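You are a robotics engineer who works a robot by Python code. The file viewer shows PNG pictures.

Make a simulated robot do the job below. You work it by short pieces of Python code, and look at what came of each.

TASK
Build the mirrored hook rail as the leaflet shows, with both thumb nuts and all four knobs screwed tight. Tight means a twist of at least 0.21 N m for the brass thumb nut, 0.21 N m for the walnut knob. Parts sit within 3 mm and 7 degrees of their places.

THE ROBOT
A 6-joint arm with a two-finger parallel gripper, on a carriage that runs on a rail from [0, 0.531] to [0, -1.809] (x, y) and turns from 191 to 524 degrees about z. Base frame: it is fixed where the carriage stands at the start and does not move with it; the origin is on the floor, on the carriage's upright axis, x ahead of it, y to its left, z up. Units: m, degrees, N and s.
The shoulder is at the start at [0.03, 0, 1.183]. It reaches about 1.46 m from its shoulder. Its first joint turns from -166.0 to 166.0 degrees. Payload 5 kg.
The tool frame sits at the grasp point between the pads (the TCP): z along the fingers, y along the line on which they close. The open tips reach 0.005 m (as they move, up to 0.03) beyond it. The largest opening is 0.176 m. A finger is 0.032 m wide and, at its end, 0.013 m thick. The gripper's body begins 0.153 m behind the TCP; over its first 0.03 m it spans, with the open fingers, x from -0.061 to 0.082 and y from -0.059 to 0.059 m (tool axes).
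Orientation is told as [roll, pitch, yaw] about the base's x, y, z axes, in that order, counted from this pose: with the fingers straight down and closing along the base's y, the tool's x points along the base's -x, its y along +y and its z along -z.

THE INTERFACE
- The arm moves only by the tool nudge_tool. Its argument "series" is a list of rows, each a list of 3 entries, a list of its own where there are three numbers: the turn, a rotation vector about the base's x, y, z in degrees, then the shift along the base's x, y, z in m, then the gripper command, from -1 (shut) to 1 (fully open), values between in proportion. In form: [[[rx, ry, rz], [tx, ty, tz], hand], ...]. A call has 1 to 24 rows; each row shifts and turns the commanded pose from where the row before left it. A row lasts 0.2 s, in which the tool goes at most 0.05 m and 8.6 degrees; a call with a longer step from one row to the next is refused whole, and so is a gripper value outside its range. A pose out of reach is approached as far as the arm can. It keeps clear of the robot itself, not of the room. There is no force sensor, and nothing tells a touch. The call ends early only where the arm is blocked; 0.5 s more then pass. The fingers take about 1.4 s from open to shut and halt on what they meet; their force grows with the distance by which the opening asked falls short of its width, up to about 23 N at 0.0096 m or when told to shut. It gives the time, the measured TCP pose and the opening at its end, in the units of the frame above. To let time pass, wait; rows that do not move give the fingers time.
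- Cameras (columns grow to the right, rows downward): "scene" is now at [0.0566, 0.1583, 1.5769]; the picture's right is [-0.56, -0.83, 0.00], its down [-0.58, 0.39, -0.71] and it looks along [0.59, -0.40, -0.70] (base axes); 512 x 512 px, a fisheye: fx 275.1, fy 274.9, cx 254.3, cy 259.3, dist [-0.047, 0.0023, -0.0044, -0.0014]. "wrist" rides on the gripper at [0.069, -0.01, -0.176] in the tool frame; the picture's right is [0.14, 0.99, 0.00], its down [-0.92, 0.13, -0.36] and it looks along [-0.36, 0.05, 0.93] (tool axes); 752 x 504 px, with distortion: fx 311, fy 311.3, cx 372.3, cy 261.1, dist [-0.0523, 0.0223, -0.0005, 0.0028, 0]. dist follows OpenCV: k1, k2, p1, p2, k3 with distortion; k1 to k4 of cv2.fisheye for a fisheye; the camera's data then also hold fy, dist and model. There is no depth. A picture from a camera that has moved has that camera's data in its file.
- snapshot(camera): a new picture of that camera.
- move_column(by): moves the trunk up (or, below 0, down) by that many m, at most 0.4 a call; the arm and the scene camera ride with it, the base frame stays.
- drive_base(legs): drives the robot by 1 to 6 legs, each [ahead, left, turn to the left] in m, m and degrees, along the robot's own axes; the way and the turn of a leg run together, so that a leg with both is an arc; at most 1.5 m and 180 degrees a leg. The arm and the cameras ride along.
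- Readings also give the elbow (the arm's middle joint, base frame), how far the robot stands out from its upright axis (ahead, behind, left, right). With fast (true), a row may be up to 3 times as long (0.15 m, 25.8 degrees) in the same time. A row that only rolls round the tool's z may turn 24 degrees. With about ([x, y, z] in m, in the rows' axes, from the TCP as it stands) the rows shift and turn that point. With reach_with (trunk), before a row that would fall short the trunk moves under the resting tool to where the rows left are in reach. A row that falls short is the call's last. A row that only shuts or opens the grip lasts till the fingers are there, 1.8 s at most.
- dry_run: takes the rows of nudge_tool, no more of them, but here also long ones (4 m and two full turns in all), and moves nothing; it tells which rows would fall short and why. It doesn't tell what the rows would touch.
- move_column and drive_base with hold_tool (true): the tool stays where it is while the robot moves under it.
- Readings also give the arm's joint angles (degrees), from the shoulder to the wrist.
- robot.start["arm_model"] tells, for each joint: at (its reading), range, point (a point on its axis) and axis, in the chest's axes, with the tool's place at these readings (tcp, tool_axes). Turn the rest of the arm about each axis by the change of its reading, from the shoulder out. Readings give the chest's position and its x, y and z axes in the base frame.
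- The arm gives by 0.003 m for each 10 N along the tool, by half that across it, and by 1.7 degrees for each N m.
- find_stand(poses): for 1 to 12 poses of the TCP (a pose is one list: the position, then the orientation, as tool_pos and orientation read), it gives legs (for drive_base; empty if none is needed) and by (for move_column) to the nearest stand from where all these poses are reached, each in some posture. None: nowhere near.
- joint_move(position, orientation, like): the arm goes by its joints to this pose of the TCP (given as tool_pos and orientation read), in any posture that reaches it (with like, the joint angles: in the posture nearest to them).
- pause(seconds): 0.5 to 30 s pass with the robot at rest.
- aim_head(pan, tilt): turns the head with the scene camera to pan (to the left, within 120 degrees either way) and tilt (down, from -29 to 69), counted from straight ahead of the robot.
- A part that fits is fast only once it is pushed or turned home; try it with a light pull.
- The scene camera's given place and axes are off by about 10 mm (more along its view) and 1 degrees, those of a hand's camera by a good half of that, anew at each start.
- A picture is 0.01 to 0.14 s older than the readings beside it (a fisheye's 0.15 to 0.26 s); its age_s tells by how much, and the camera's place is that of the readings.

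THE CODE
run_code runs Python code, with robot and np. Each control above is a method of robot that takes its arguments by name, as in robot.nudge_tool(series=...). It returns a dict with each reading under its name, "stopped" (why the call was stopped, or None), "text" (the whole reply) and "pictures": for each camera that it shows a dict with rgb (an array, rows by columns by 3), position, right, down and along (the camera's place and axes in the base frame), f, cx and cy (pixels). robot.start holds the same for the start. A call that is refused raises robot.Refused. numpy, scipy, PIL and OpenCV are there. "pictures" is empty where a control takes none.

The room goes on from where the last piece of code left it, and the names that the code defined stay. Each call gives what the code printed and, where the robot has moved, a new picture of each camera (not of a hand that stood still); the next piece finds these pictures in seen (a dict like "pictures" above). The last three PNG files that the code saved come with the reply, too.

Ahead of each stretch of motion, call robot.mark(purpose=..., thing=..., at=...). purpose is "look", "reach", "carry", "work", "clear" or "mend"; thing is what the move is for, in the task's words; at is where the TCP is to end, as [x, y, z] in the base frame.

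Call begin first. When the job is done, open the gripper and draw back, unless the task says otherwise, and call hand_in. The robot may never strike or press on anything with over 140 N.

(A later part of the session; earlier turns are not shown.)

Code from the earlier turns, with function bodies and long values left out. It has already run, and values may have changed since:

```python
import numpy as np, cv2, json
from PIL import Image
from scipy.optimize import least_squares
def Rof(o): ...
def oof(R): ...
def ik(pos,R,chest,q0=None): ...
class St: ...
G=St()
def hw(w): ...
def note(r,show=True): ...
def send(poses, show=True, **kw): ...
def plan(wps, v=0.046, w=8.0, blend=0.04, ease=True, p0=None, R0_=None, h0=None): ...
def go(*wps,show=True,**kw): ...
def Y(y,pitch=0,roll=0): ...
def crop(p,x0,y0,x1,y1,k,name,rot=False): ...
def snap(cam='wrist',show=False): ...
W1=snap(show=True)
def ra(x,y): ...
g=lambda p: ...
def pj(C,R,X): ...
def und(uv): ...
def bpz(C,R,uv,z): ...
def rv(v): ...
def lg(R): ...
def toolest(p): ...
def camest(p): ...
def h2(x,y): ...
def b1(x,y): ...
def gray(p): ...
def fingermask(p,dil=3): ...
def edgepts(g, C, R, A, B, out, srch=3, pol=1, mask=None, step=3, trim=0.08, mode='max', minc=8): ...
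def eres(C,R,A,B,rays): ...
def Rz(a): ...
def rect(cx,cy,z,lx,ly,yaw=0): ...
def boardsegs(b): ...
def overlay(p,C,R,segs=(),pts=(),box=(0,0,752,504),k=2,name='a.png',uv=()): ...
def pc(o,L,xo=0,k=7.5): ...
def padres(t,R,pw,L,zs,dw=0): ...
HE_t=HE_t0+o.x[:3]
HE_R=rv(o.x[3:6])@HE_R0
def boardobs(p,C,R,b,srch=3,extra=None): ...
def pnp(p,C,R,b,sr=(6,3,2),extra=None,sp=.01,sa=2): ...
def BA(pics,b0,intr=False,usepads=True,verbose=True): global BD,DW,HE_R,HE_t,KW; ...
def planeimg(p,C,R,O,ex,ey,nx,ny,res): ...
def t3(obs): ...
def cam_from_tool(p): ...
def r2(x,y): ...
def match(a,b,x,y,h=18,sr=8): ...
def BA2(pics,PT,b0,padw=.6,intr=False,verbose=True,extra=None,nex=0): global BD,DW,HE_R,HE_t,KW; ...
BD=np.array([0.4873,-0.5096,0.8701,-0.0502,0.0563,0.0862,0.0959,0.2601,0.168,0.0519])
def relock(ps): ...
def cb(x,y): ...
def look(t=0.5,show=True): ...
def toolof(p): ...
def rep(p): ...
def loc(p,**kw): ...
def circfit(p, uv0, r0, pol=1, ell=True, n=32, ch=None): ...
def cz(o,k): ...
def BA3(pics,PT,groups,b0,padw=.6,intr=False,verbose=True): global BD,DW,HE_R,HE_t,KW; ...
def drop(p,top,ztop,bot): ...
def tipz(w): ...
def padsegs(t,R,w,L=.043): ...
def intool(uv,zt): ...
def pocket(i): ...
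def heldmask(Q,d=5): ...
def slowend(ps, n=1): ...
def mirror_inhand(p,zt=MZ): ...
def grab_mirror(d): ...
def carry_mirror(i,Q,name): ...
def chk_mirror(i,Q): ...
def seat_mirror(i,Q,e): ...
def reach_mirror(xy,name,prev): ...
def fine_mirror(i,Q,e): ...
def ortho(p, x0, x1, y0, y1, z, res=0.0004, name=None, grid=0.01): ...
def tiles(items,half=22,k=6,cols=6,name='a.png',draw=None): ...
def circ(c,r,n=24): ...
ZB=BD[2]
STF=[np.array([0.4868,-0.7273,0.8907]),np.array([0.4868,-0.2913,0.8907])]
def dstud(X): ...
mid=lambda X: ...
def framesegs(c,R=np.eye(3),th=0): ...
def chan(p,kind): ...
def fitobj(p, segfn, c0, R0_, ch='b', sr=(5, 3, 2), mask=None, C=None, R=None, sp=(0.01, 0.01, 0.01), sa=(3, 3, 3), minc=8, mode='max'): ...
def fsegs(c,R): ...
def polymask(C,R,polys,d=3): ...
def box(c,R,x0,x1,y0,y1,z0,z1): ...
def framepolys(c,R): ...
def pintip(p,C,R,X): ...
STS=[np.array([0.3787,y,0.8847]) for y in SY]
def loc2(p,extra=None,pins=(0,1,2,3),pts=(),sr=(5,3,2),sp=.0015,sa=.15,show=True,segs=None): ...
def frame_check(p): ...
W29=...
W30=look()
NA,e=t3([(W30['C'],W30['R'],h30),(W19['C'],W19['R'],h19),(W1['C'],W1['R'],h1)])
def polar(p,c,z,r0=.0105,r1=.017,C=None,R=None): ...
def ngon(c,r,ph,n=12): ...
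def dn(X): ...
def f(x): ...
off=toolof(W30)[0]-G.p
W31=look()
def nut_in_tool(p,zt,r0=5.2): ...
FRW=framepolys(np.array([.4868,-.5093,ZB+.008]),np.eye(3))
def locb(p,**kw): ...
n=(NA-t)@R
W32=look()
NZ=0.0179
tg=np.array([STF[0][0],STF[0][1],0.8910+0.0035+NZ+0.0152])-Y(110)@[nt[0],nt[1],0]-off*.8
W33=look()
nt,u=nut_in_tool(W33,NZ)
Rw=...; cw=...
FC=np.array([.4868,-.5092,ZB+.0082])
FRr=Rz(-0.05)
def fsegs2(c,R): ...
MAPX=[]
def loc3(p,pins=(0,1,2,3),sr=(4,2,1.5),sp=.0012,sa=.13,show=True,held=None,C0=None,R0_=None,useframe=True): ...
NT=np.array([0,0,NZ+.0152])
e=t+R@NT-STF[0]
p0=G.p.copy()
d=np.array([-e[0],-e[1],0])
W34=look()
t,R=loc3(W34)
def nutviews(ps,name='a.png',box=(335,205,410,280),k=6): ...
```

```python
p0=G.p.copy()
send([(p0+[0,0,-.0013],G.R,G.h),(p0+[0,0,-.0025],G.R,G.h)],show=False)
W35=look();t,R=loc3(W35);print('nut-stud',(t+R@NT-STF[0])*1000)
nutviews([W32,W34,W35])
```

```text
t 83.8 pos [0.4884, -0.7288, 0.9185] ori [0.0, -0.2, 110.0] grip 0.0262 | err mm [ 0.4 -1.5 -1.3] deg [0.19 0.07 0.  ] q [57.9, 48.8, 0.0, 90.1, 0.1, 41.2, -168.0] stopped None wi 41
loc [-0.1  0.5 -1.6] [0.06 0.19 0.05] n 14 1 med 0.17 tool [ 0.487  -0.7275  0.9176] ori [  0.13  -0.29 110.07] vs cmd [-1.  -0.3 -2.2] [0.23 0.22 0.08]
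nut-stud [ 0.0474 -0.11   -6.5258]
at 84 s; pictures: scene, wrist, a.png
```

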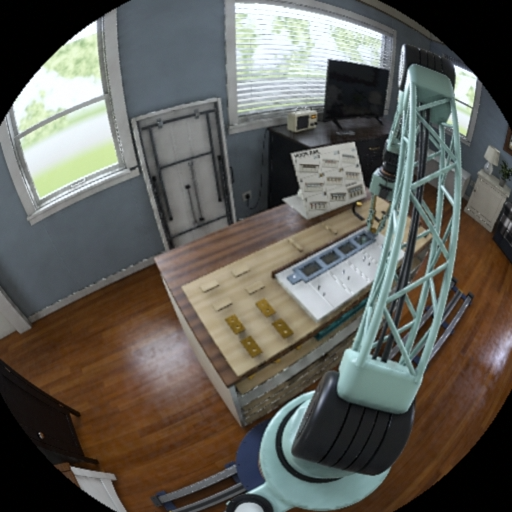

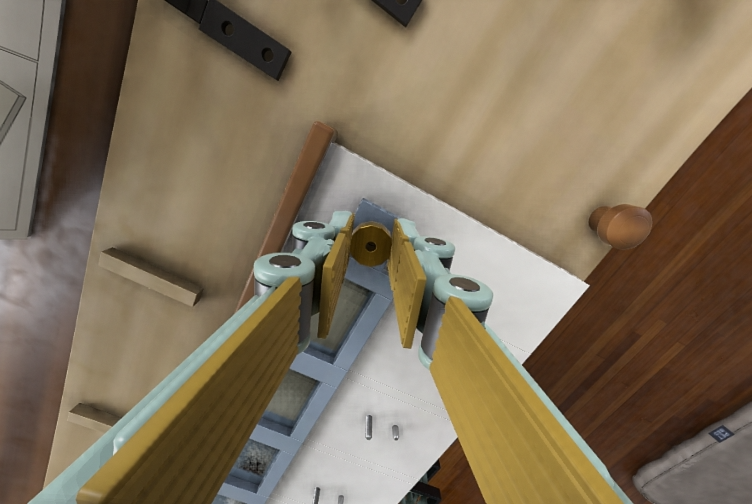

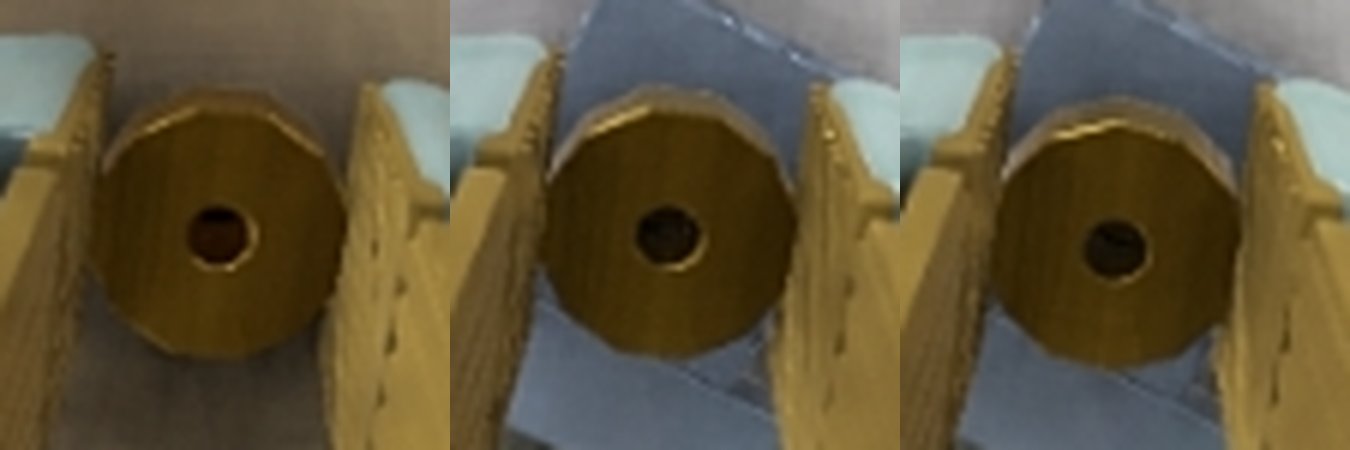

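```python
G.yaw=110.
def turn(deg,dz=0,h=None,step=22,dxy=(0,0),show=False):
    # deg>0: clockwise from above
    n=max(1,int(np.ceil(abs(deg)/step)));wt=np.ones(n+(1 if n>1 else 0))
    if n>1: wt[0]=wt[-1]=.5
    cs=np.cumsum(wt)/wt.sum();p0=G.p.copy();Rs=G.R.copy();h=G.h if h is None else h
    r=send([(p0+np.array([dxy[0],dxy[1],dz])*c,Rz(-deg*c)@Rs,h) for c in cs],show=show);G.yaw-=deg;return r
def nutpose(p,axis,z0):
    # hole centre against the known axis: gives the nut's height and its side offset
    u=circfit(p,pj(p['C'],p['R'],[axis[0],axis[1],z0])[0],5.4)[0]
    o=least_squares(lambda z:pj(p['C'],p['R'],[axis[0],axis[1],z[0]])[0]-u,[z0],x_scale=1e-3);return u,o.x[0],o.fun
robot.mark(purpose='work',thing='first thumb nut',at=[STF[0][0],STF[0][1],0.913])
turn(90,-0.0003)
W36=look();t,R=loc3(W36)
for p in (W34,W35,W36): print(nutpose(p,STF[0],0.90))
print(t3([(p['C'],p['R'],nutpose(p,STF[0],0.90)[0]) for p in (W35,W36)]))
nutviews([W34,W35,W36])
```

```text
t 85.9 pos [0.4868, -0.7263, 0.9175] ori [0.0, 0.2, 19.6] grip 0.0262 | err mm [-1.2  1.  -2. ] deg [-0.07  0.19 -0.4 ] q [57.8, 48.7, 0.0, 90.4, -0.4, 41.0, -77.1] stopped None wi 42
loc [-1.5 -0.7  0.2] [ 0.    0.08 -0.11] n 19 2 med 0.12 tool [ 0.4855 -0.7276  0.9176] ori [ 0.05  0.31 19.49] vs cmd [-2.5 -0.3 -1.9] [-0.06  0.3  -0.51]
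(array([370.7473, 243.8041]), np.float64(0.9021614964729016), array([0.2152, 0.0047]))
(array([370.375 , 246.0943]), np.float64(0.9033611851620006), array([0.5656, 0.013 ]))
(array([370.4132, 245.8542]), np.float64(0.8992015332212258), array([-0.0235, -0.0007]))
(array([ 0.4866, -0.727 ,  0.9008]), [[0.7, -0.7], [0.6, 0.7]])
at 86 s; pictures: scene, wrist, a.png
```

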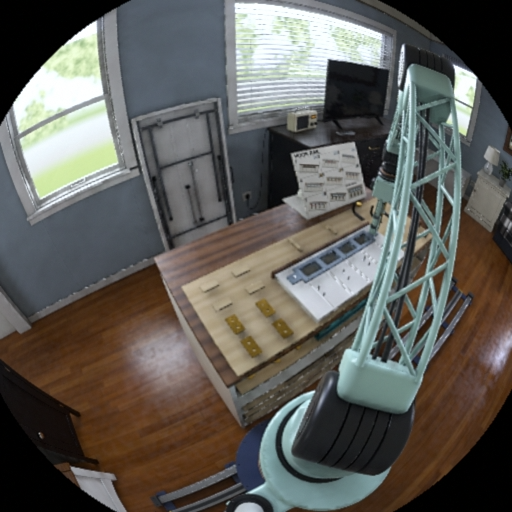

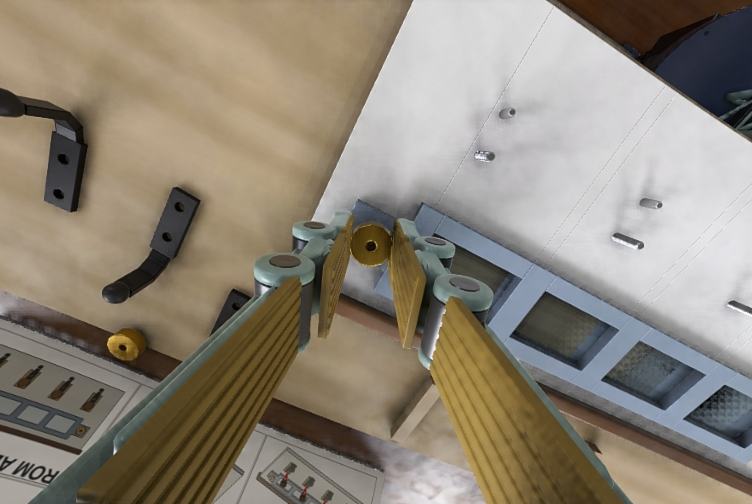

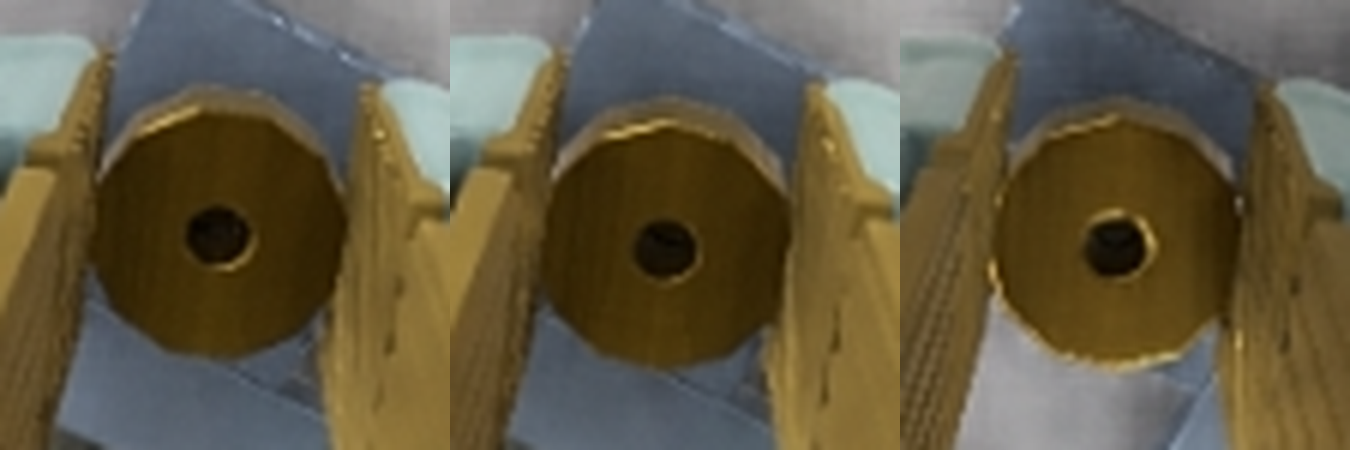

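```python
turn(110,-0.0015)
W37=look();t,R=loc3(W37);print(nutpose(W37,STF[0],0.90))
nutviews([W35,W36,W37])
```

```text
t 88.2 pos [0.4889, -0.7249, 0.9184] ori [0.0, 0.3, -90.2] grip 0.0262 | err mm [0.9 2.4 0.4] deg [ 0.3 -0.  -0.2] q [57.8, 48.8, 0.0, 90.3, 0.3, 41.2, 32.1] stopped None wi 43
loc [-1.  -0.9 -0.8] [ 0.06 -0.04 -0.07] n 10 1 med 0.16 tool [ 0.4868 -0.7261  0.9175] ori [ -0.     0.37 -90.24] vs cmd [-1.1  1.2 -0.5] [ 0.37  0.   -0.24]
(array([370.5924, 245.7571]), np.float64(0.8993406008166784), array([0.039 , 0.0011]))
at 88 s; pictures: scene, wrist, a.png
```

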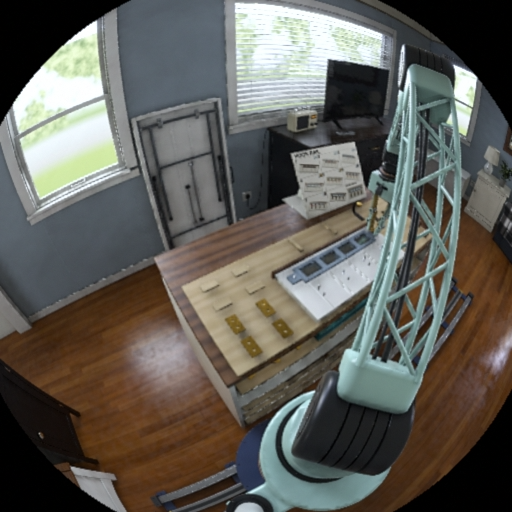

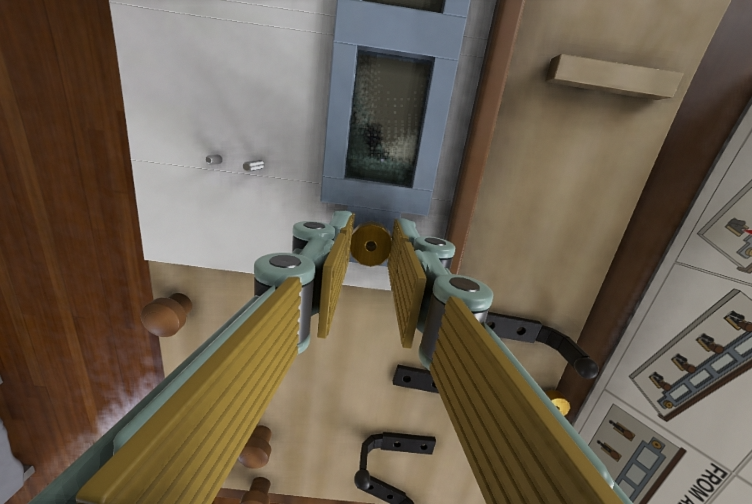

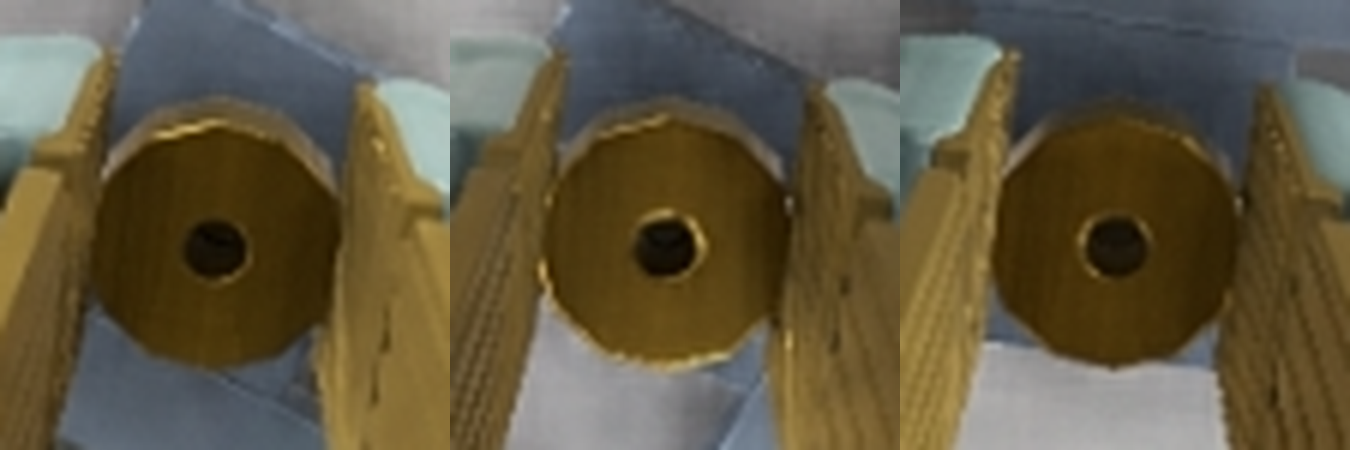

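```python
turn(130,-0.0003)
W38=look();t,R=loc3(W38);print(nutpose(W38,STF[0],0.90))
nutviews([W36,W37,W38])
```

```text
t 90.6 pos [0.4888, -0.7281, 0.9169] ori [-0.5, 0.2, 139.8] grip 0.0262 | err mm [ 0.8 -0.8 -0.8] deg [ 0.25 -0.48 -0.2 ] q [57.9, 48.8, 0.0, 90.4, 0.6, 40.8, 161.8] stopped None wi 44
loc [ 0.1 -0.1 -0.7] [-0.02  0.28 -0.03] n 18 2 med 0.1 tool [ 0.4878 -0.7282  0.9166] ori [ -0.23  -0.01 139.79] vs cmd [-0.2 -0.9 -1.1] [ 0.18 -0.14 -0.21]
(array([370.4221, 245.4453]), np.float64(0.8976308074878817), array([0.2818, 0.0123]))
at 91 s; pictures: scene, wrist, a.png
```

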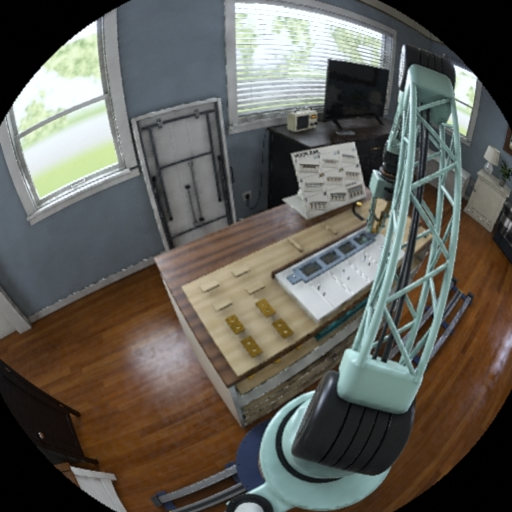

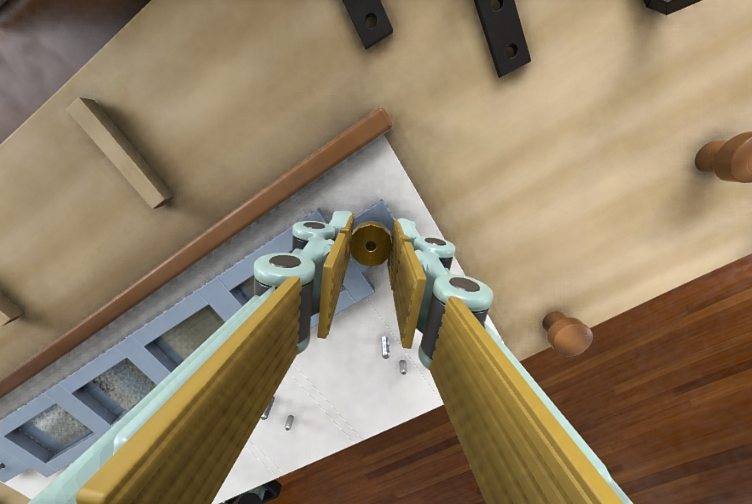

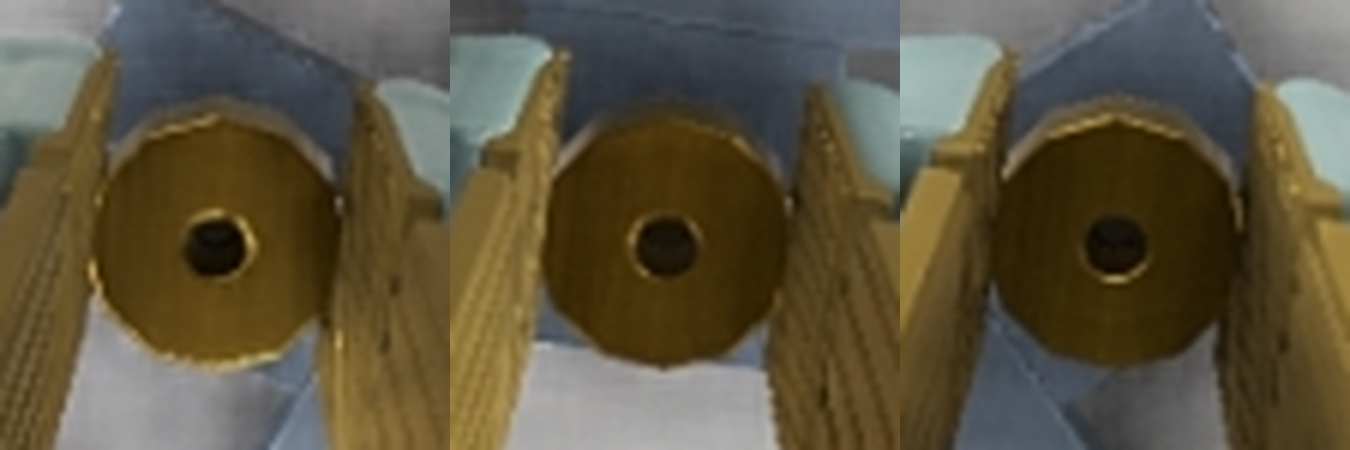

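```python
def toolortho(p,zt,half=.02,res=.0001):
    im,_=planeimg(p,HE_t,HE_R,np.array([half,-half,zt]),np.array([0,1.,0]),np.array([-1.,0,0]),int(2*half/res),int(2*half/res),res);return im
Image.fromarray(np.hstack([toolortho(p,NZ) for p in (W32,W35,W36,W38)])).save('a.png')
```

```text
at 91 s; pictures: a.png
```

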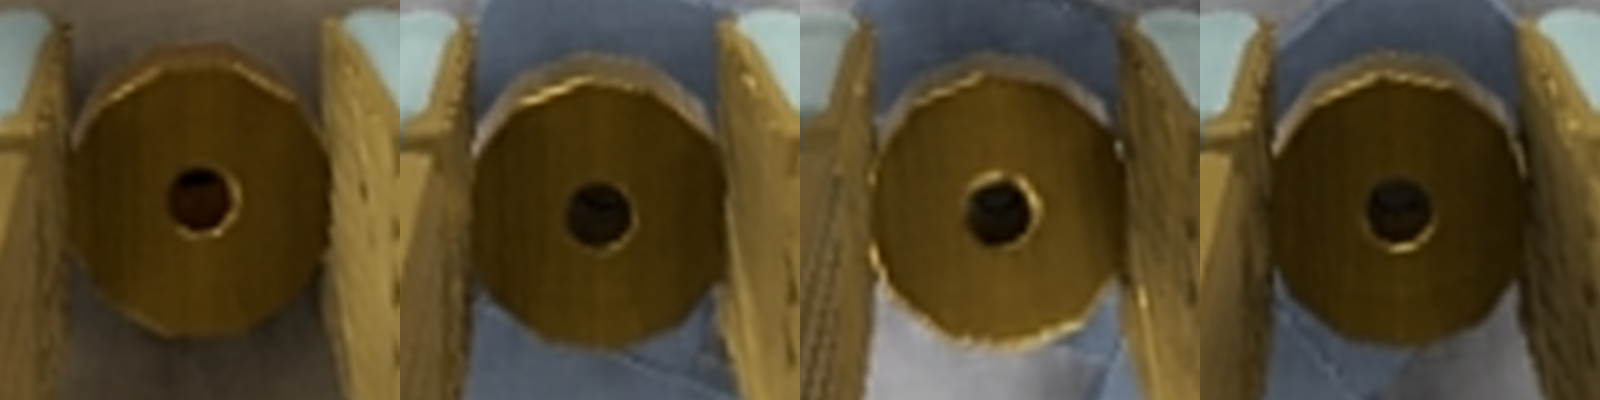

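```python
def backturn(deg,dz=0,wopen=0.038,dxy=(0,0)):
    send([(G.p,G.R,hw(wopen))],show=False)
    return turn(-deg,dz,dxy=dxy,step=23)
backturn(315,0.0012)
W39=look();t,R=loc3(W39);print(nutpose(W39,STF[0],0.90))
send([(G.p,G.R,hw(0.012))],show=False)
print('grip',G.last['grip_width'])
turn(315,-0.0015)
W40=look();t,R=loc3(W40);print(nutpose(W40,STF[0],0.90))
Image.fromarray(np.hstack([toolortho(p,NZ) for p in (W38,W39,W40)])).save('a.png')
```

```text
t 96.2 pos [0.4879, -0.7282, 0.9181] ori [0.0, 0.1, 94.8] grip 0.0384 | err mm [-0.1 -0.9 -0.8] deg [-0.1  -0.01 -0.2 ] q [57.8, 48.7, 0.0, 90.3, -0.1, 40.8, -152.5] stopped None wi 45
loc [-1.1 -0.4  0. ] [-0.01  0.11  0.05] n 18 1 med 0.22 tool [ 0.4868 -0.7288  0.918 ] ori [ 0.09  0.13 94.82] vs cmd [-1.1 -1.5 -0.9] [-0.14  0.08 -0.18]
(array([370.4785, 245.1699]), np.float64(0.8981076039433658), array([0.0255, 0.0007]))
grip 0.0262
t 101.4 pos [0.4891, -0.7279, 0.9185] ori [-0.2, 0.3, 140.0] grip 0.0262 | err mm [ 1.1 -0.6  1.1] deg [-0.04 -0.36  0.  ] q [57.9, 48.8, 0.0, 90.4, 0.4, 40.8, 161.9] stopped None wi 46
loc [-0.  -0.5 -1.3] [ 0.06  0.29 -0.07] n 18 2 med 0.12 tool [ 0.4879 -0.7281  0.9167] ori [ -0.08  -0.03 139.86] vs cmd [-0.1 -0.9 -0.7] [ 0.08 -0.03 -0.14]
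(array([370.5162, 244.9975]), np.float64(0.8967341578558723), array([0.3307, 0.0112]))
at 101 s; pictures: scene, wrist, a.png
```

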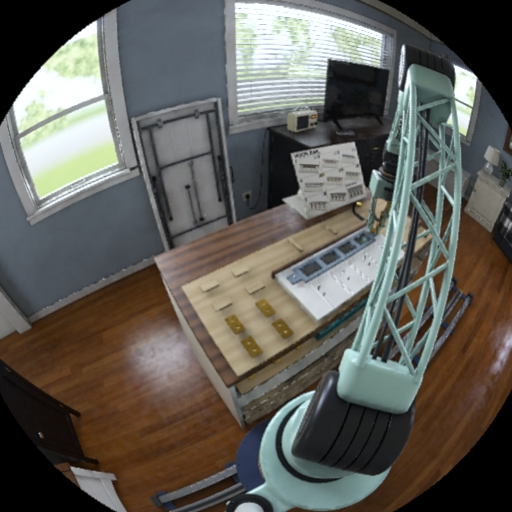

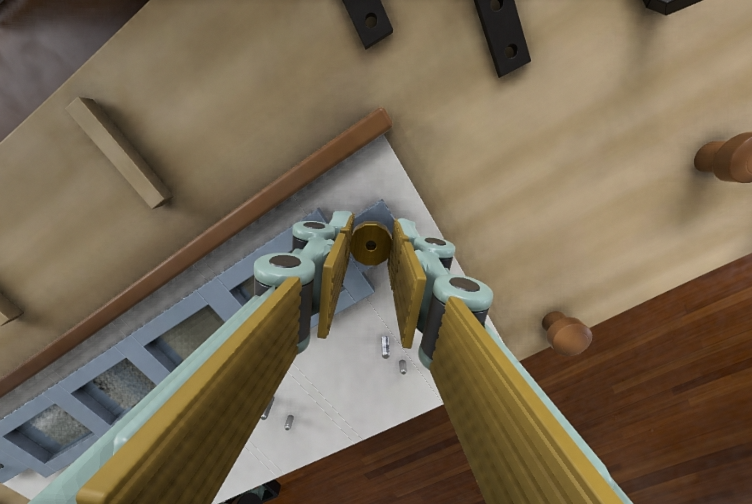

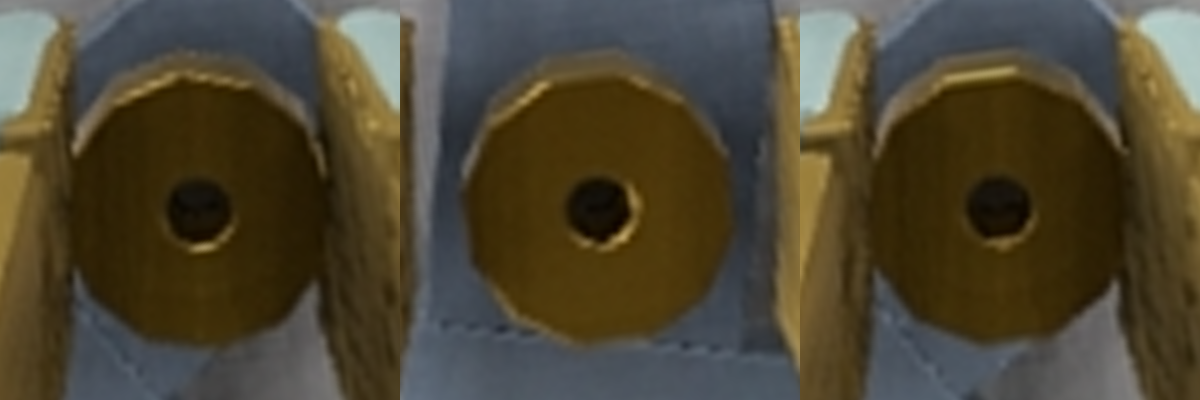

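```python
backturn(315,-0.0004,dxy=(-.0003,.0006))
W41=snap();t,R=loc3(W41);print(nutpose(W41,STF[0],0.897))
send([(G.p,G.R,hw(0.012))],show=False)
print('grip',G.last['grip_width'])
turn(315,-0.0009)
W42=look();t,R=loc3(W42);print(nutpose(W42,STF[0],0.897))
Image.fromarray(np.hstack([toolortho(p,NZ) for p in (W40,W41,W42)])).save('a.png')
```

```text
loc [ 0.1  0.6 -0.7] [-0.12  0.25 -0.1 ] n 18 1 med 0.24 tool [ 0.4872 -0.7271  0.9157] ori [ 0.54  0.12 95.35] vs cmd [-0.5 -0.4 -1.2] [-0.17  0.53  0.35]
(array([370.5386, 245.6001]), np.float64(0.901608884556446), array([ 0.8382, -0.0056]))
grip 0.026
t 111.5 pos [0.4886, -0.7276, 0.916] ori [-0.2, -0.1, 139.6] grip 0.026 | err mm [ 0.9 -0.9 -0.1] deg [ 0.22 -0.05 -0.4 ] q [57.8, 49.0, 0.0, 90.1, 0.2, 41.0, 162.4] stopped None wi 48
loc [ 0.5 -0.8 -0.6] [ 0.01  0.23 -0.03] n 18 2 med 0.13 tool [ 0.488  -0.7283  0.915 ] ori [ -0.04  -0.3  139.56] vs cmd [ 0.3 -1.6 -1.1] [ 0.23  0.2  -0.44]
(array([370.4198, 245.4227]), np.float64(0.8958384928330745), array([0.3149, 0.0109]))
at 111 s; pictures: scene, wrist, a.png
```

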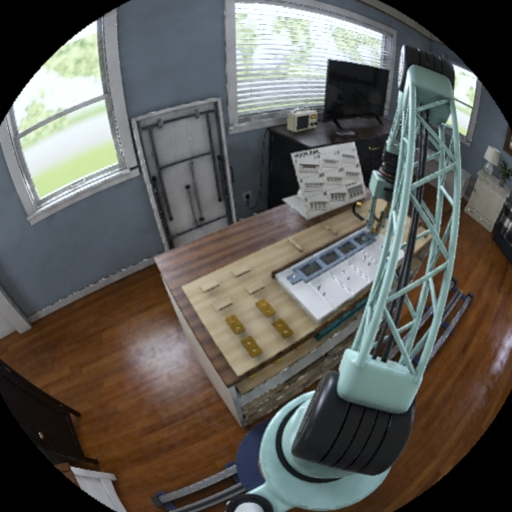

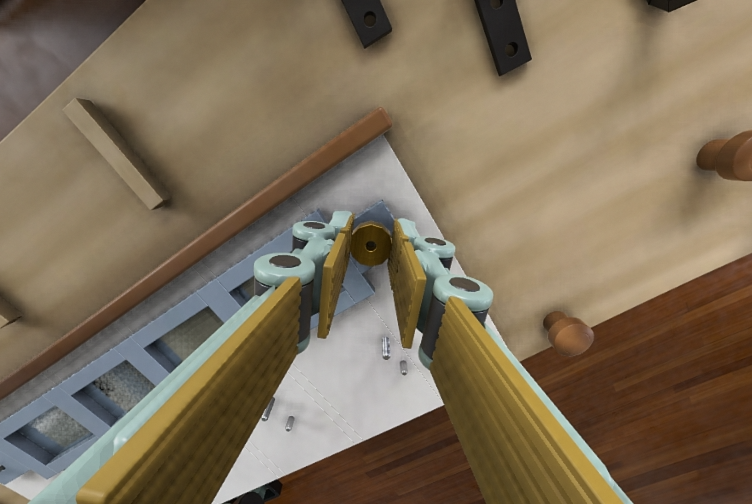

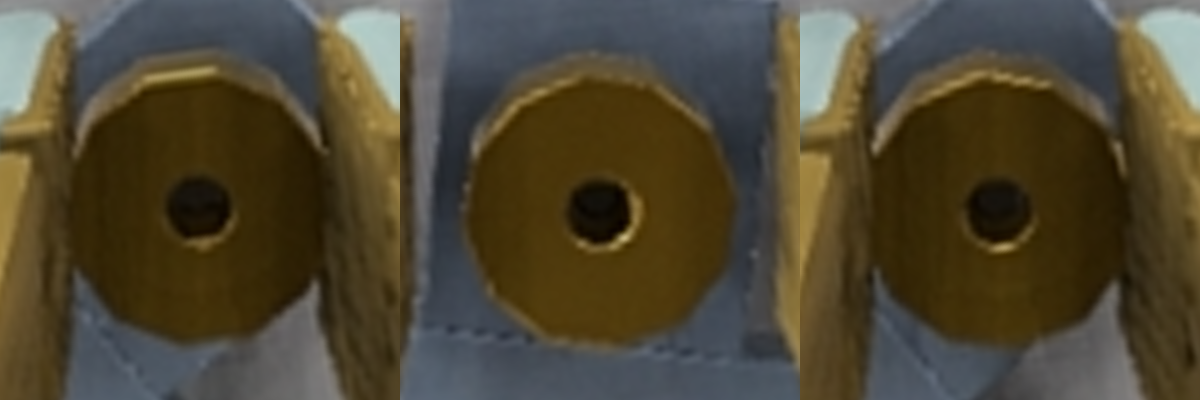

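```python
def lag(p,locit=True):
    if locit: t,R=loc3(p,show=False)
    else: t,R=toolest(p)
    return np.degrees(lg(R@p['cR'].T))[2]
def stroke(total=315,chunk=79,w0=0.0262,lagmax=.45,dw=.0005,keep=None,pitch=.001):
    done=0;ps=[]
    while done<total-1:
        a=min(chunk,total-done);turn(a,-a/360*pitch);done+=a
        p=snap();l=lag(p);ps.append(p)
        print(f'  {done:.0f} deg: lag {l:.2f} grip {p["grip"]} z {toolof(p)[0][2]:.4f} q7 {G.last["joint angles"][6]}')
        if l>lagmax or p['grip']>w0+dw: return True,ps
    return False,ps
backturn(315,0.0003)
send([(G.p,G.R,hw(0.012))],show=False);W43=snap();print('grip',G.last['grip_width'])
tight,ps=stroke()
Image.fromarray(np.hstack([toolortho(p,NZ,half=.016) for p in [W43]+ps])).save('a.png')
print(tight,nutpose(ps[-1],STF[0],0.897))
```

```text
grip 0.0261
  79 deg: lag -0.36 grip 0.0261 z 0.9142 q7 -73.6
  158 deg: lag -0.32 grip 0.0261 z 0.9140 q7 5.2
  237 deg: lag -0.36 grip 0.0261 z 0.9138 q7 84.5
  315 deg: lag -0.29 grip 0.0261 z 0.9134 q7 162.2
False (array([370.3771, 245.3497]), np.float64(0.8951016467939568), array([0.46  , 0.0155]))
at 123 s; pictures: scene, wrist, a.png
```

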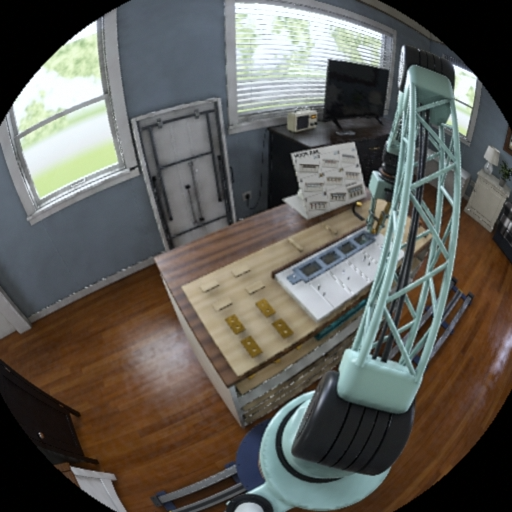

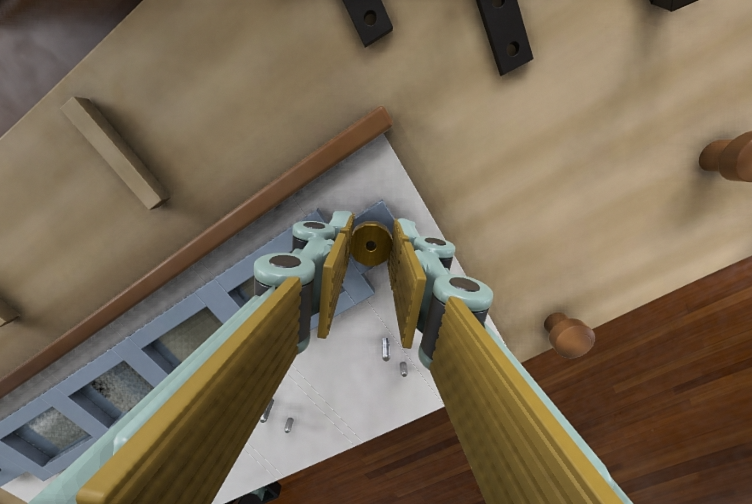

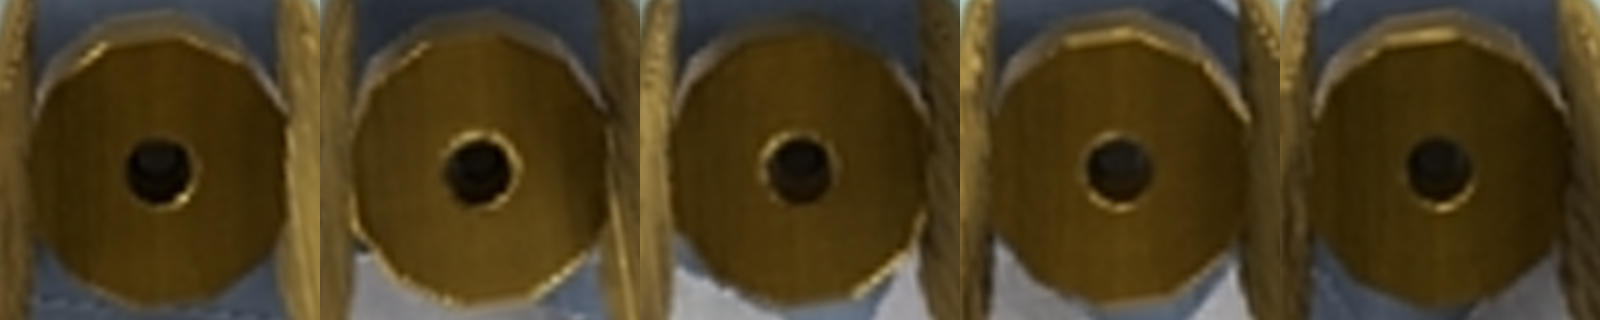

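```python
backturn(315,0.0005)
send([(G.p,G.R,hw(0.012))],show=False);W43=snap();print('grip',G.last['grip_width'])
tight,ps=stroke(lagmax=.3)
Image.fromarray(np.hstack([toolortho(p,NZ,half=.016) for p in [W43]+ps])).save('a.png')
print(tight,nutpose(ps[-1],STF[0],0.896))
```

```text
grip 0.026
  79 deg: lag -0.36 grip 0.026 z 0.9137 q7 -73.1
  158 deg: lag -0.59 grip 0.026 z 0.9134 q7 5.5
  237 deg: lag -0.36 grip 0.0278 z 0.9135 q7 84.6
True (array([371.0924, 241.8072]), np.float64(0.8947423318703905), array([-0.4819, -0.0272]))
at 133 s; pictures: scene, wrist, a.png
```

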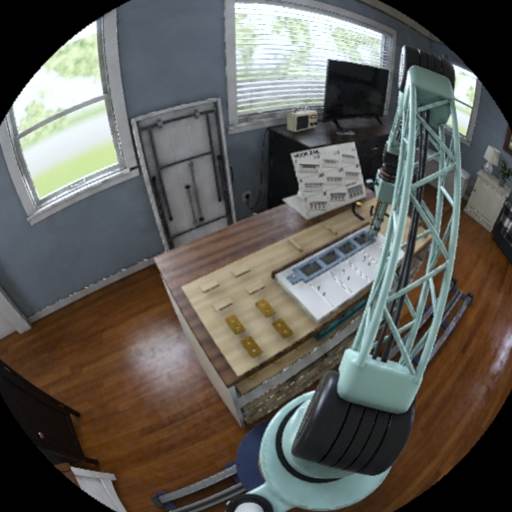

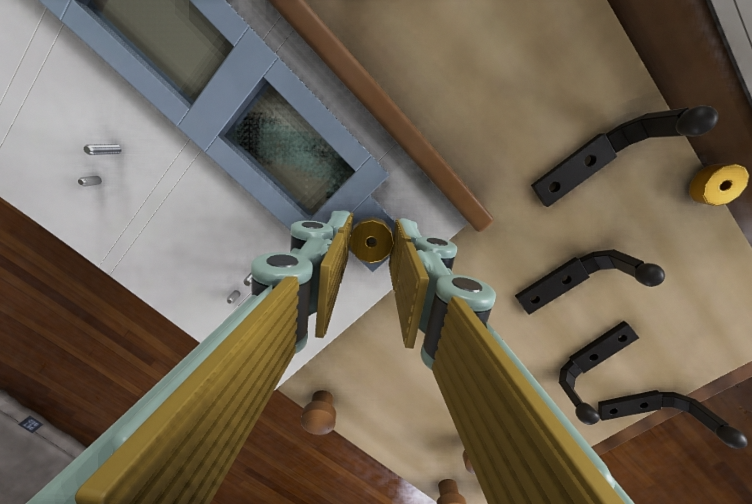

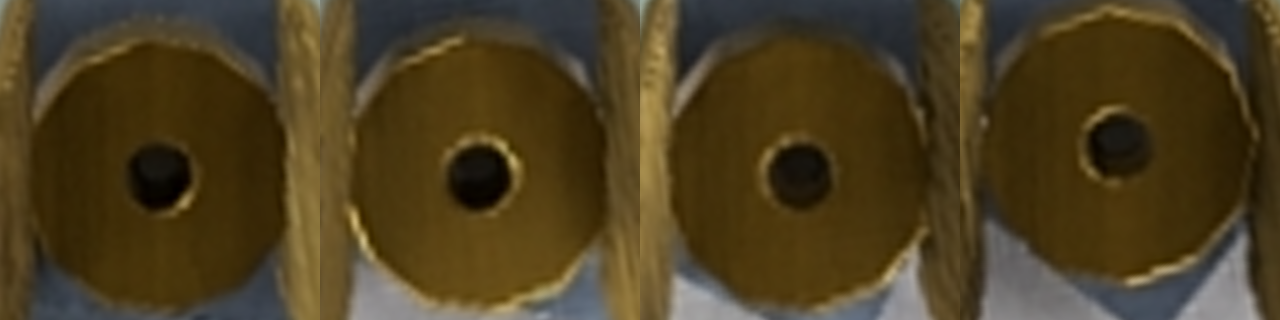

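```python
W44=ps[-1];_=loc3(W30);_=loc3(W31)
HP=[W1,W30,W31,W36,W37,W44]
Image.fromarray(np.vstack([np.hstack([ortho(p,.46,.72,-1.08,-.77,.8575,.0006) for p in HP[:3]]),np.hstack([ortho(p,.46,.72,-1.08,-.77,.8575,.0006) for p in HP[3:]])])).save('a.png')
crop(W44,500,90,752,460,4,'b.png')
```

```text
loc [ 0.6  0.7 -1.3] [-0.03  0.19  0.03] n 14 0 med 0.15 tool [ 0.5245 -0.8118  0.9167] ori [ 0.12 -0.15 98.05] vs cmd [ 0.2 -1.1 -1.3] [0.13 0.14 0.05]
loc [-0.4  0.7 -1.6] [0.02 0.18 0.03] n 13 0 med 0.18 tool [ 0.5252 -0.8109  0.8844] ori [ 0.2   0.28 90.14] vs cmd [ 0.3 -0.7 -1.7] [-0.28  0.2   0.14]
at 133 s; pictures: a.png, b.png
```

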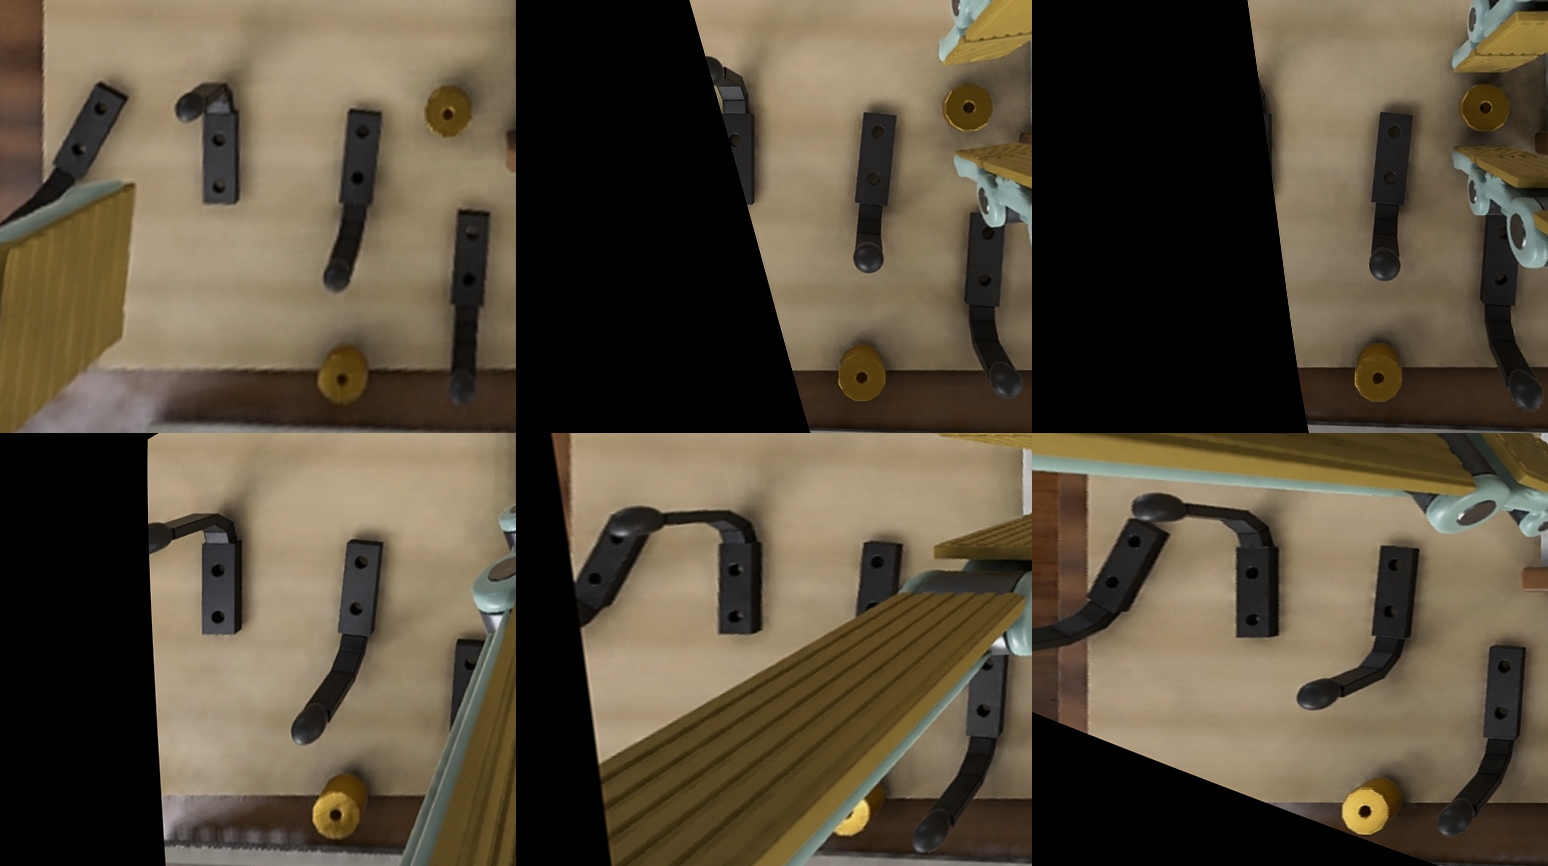

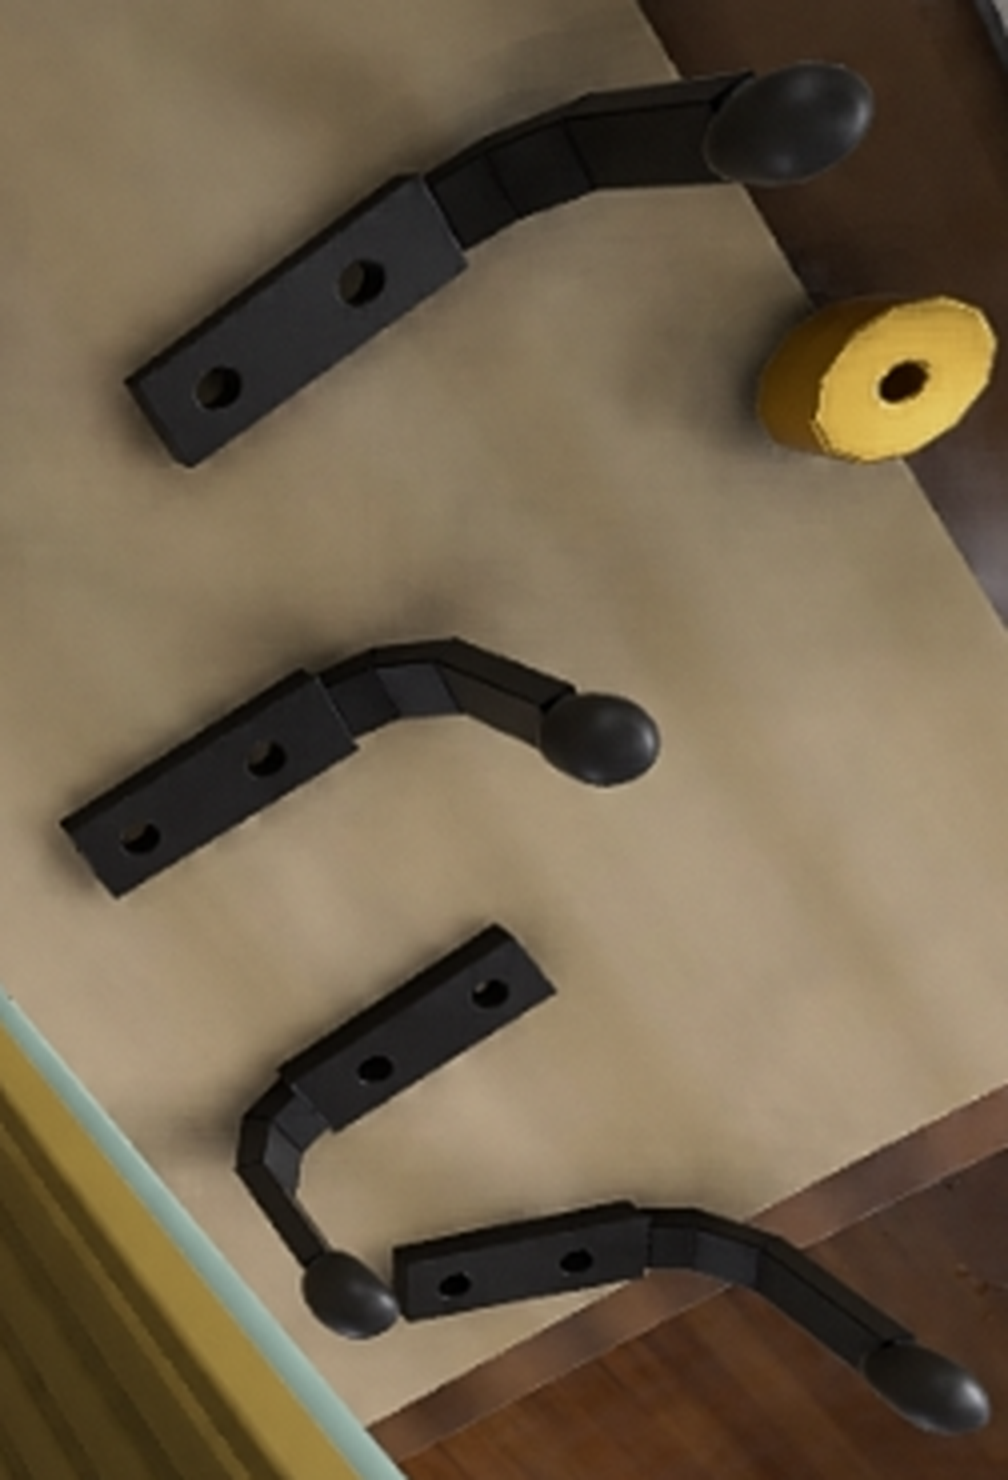

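```python
def oc(c,r):
    i=int(r//433)*3+int(c//516);p=HP[i];X=np.array([.46+(r%433)*.0006,-1.08+(c%516)*.0006,.8575]);return (p['C'],p['R'],pj(p['C'],p['R'],X)[0])
HK={}
for nm,L in {'4a':[(471,233),(1504,667),(987,664)],'4b':[(468,280),(1501,713),(983,711),(985,280)],'4ball':[(462,388),(1006,380),(1525,390),(931,831),(1456,817)],
'3a':[(362,131),(878,132),(1394,132),(361,562),(1394,565)],'3b':[(357,178),(873,179),(1390,178),(356,609),(1389,611)],'3ball':[(337,275),(868,258),(1384,264),(309,723),(1318,694)],
'2b':[(218,139),(217,570),(735,569),(1252,573)],'2a':[(218,186),(217,617),(735,616),(1253,620)],'2ball':[(189,107),(637,520),(1158,507)],
'1a':[(100,108),(617,539),(1134,541)],'1b':[(78,148),(594,578),(1112,582)],'nutB':[(342,379),(861,377),(1378,378),(336,815),(1365,811)]}.items():
    X,e=t3([oc(*a) for a in L]);HK[nm]=X;print(nm,X,e)
```

```text
4a [ 0.6001 -0.7976  0.8565] [[-0.1, -0.2], [-0.5, 0.9], [1.2, -0.3]]
4b [ 0.6275 -0.799   0.8579] [[0.1, -0.1], [0.1, 1.0], [1.3, -0.4], [0.5, -0.2]]
4ball [ 0.6612 -0.8014  0.8977] [[-0.1, -0.3], [0.8, -0.5], [-0.9, 0.7], [1.5, -0.7], [-0.3, 1.5]]
3a [ 0.5389 -0.8631  0.8568] [[-0.1, -0.0], [0.6, -0.4], [0.7, -0.5], [0.4, 1.7], [-0.5, 0.1]]
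3b [ 0.5667 -0.8659  0.8574] [[-0.0, -0.1], [1.0, 0.2], [0.2, -1.1], [0.4, 1.5], [-0.1, 0.0]]
3ball [ 0.601  -0.8694  0.8967] [[-0.2, -0.0], [1.6, -0.3], [0.2, -1.1], [0.8, 2.4], [-0.9, 0.3]]
2b [ 0.5432 -0.9501  0.8562] [[-0.3, -0.6], [1.1, 1.0], [1.2, 0.1], [-0.6, 1.0]]
2a [ 0.5716 -0.9503  0.8559] [[-0.3, -0.5], [1.2, 0.9], [1.2, -0.1], [-0.4, 1.3]]
2ball [ 0.5084 -0.9492  0.8967] [[0.2, -0.9], [1.8, 0.4], [-0.3, 0.7]]
1a [ 0.5245 -1.0202  0.8569] [[0.0, -0.4], [0.7, -0.0], [-0.0, 0.4]]
1b [ 0.5485 -1.0336  0.8569] [[-0.1, -0.4], [1.3, -0.2], [-0.6, 0.9]]
nutB [ 0.6803 -0.8729  0.8661] [[0.0, -0.2], [0.4, 0.1], [-0.9, -1.4], [0.7, 1.1], [-0.6, 0.6]]
at 133 s; pictures: none, as the robot has not moved
```

```python
NB=np.array([0.6802,-0.8729,0.8666])
robot.mark(purpose='clear',thing='first thumb nut',at=(G.p+[0,0,.04]).tolist())
send([(G.p,G.R,hw(0.044))],show=False)
tg=np.array([NB[0],NB[1],0.912])
robot.mark(purpose='reach',thing='second thumb nut',at=[NB[0],NB[1],0.885])
r=send(slowend(plan([(G.p+[0,0,0.043],),([tg[0],tg[1],0.957],Y(-67.5)),(tg,)],v=0.03,blend=0.02)),show=False)
W45=look();t,R=toolof(W45);n=(NB-t)@R;print('pred',n,nut_in_tool(W45,n[2],4.8))
crop(W45,300,170,450,290,6,'a.png')
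```

```text
t 137.2 pos [0.6822, -0.8762, 0.9101] ori [-0.1, -0.1, -67.5] grip 0.0441 | err mm [ 2.  -3.3 -1.9] deg [-0.13  0.05 -0.  ] q [53.3, 71.3, 0.0, 37.0, -0.2, 71.6, 14.3] stopped None wi 58
pred [ 0.0032 -0.0006  0.0439] (array([0.0015, 0.0003, 0.0439]), array([371.9948, 230.5433]))
at 137 s; pictures: scene, wrist, a.png
```

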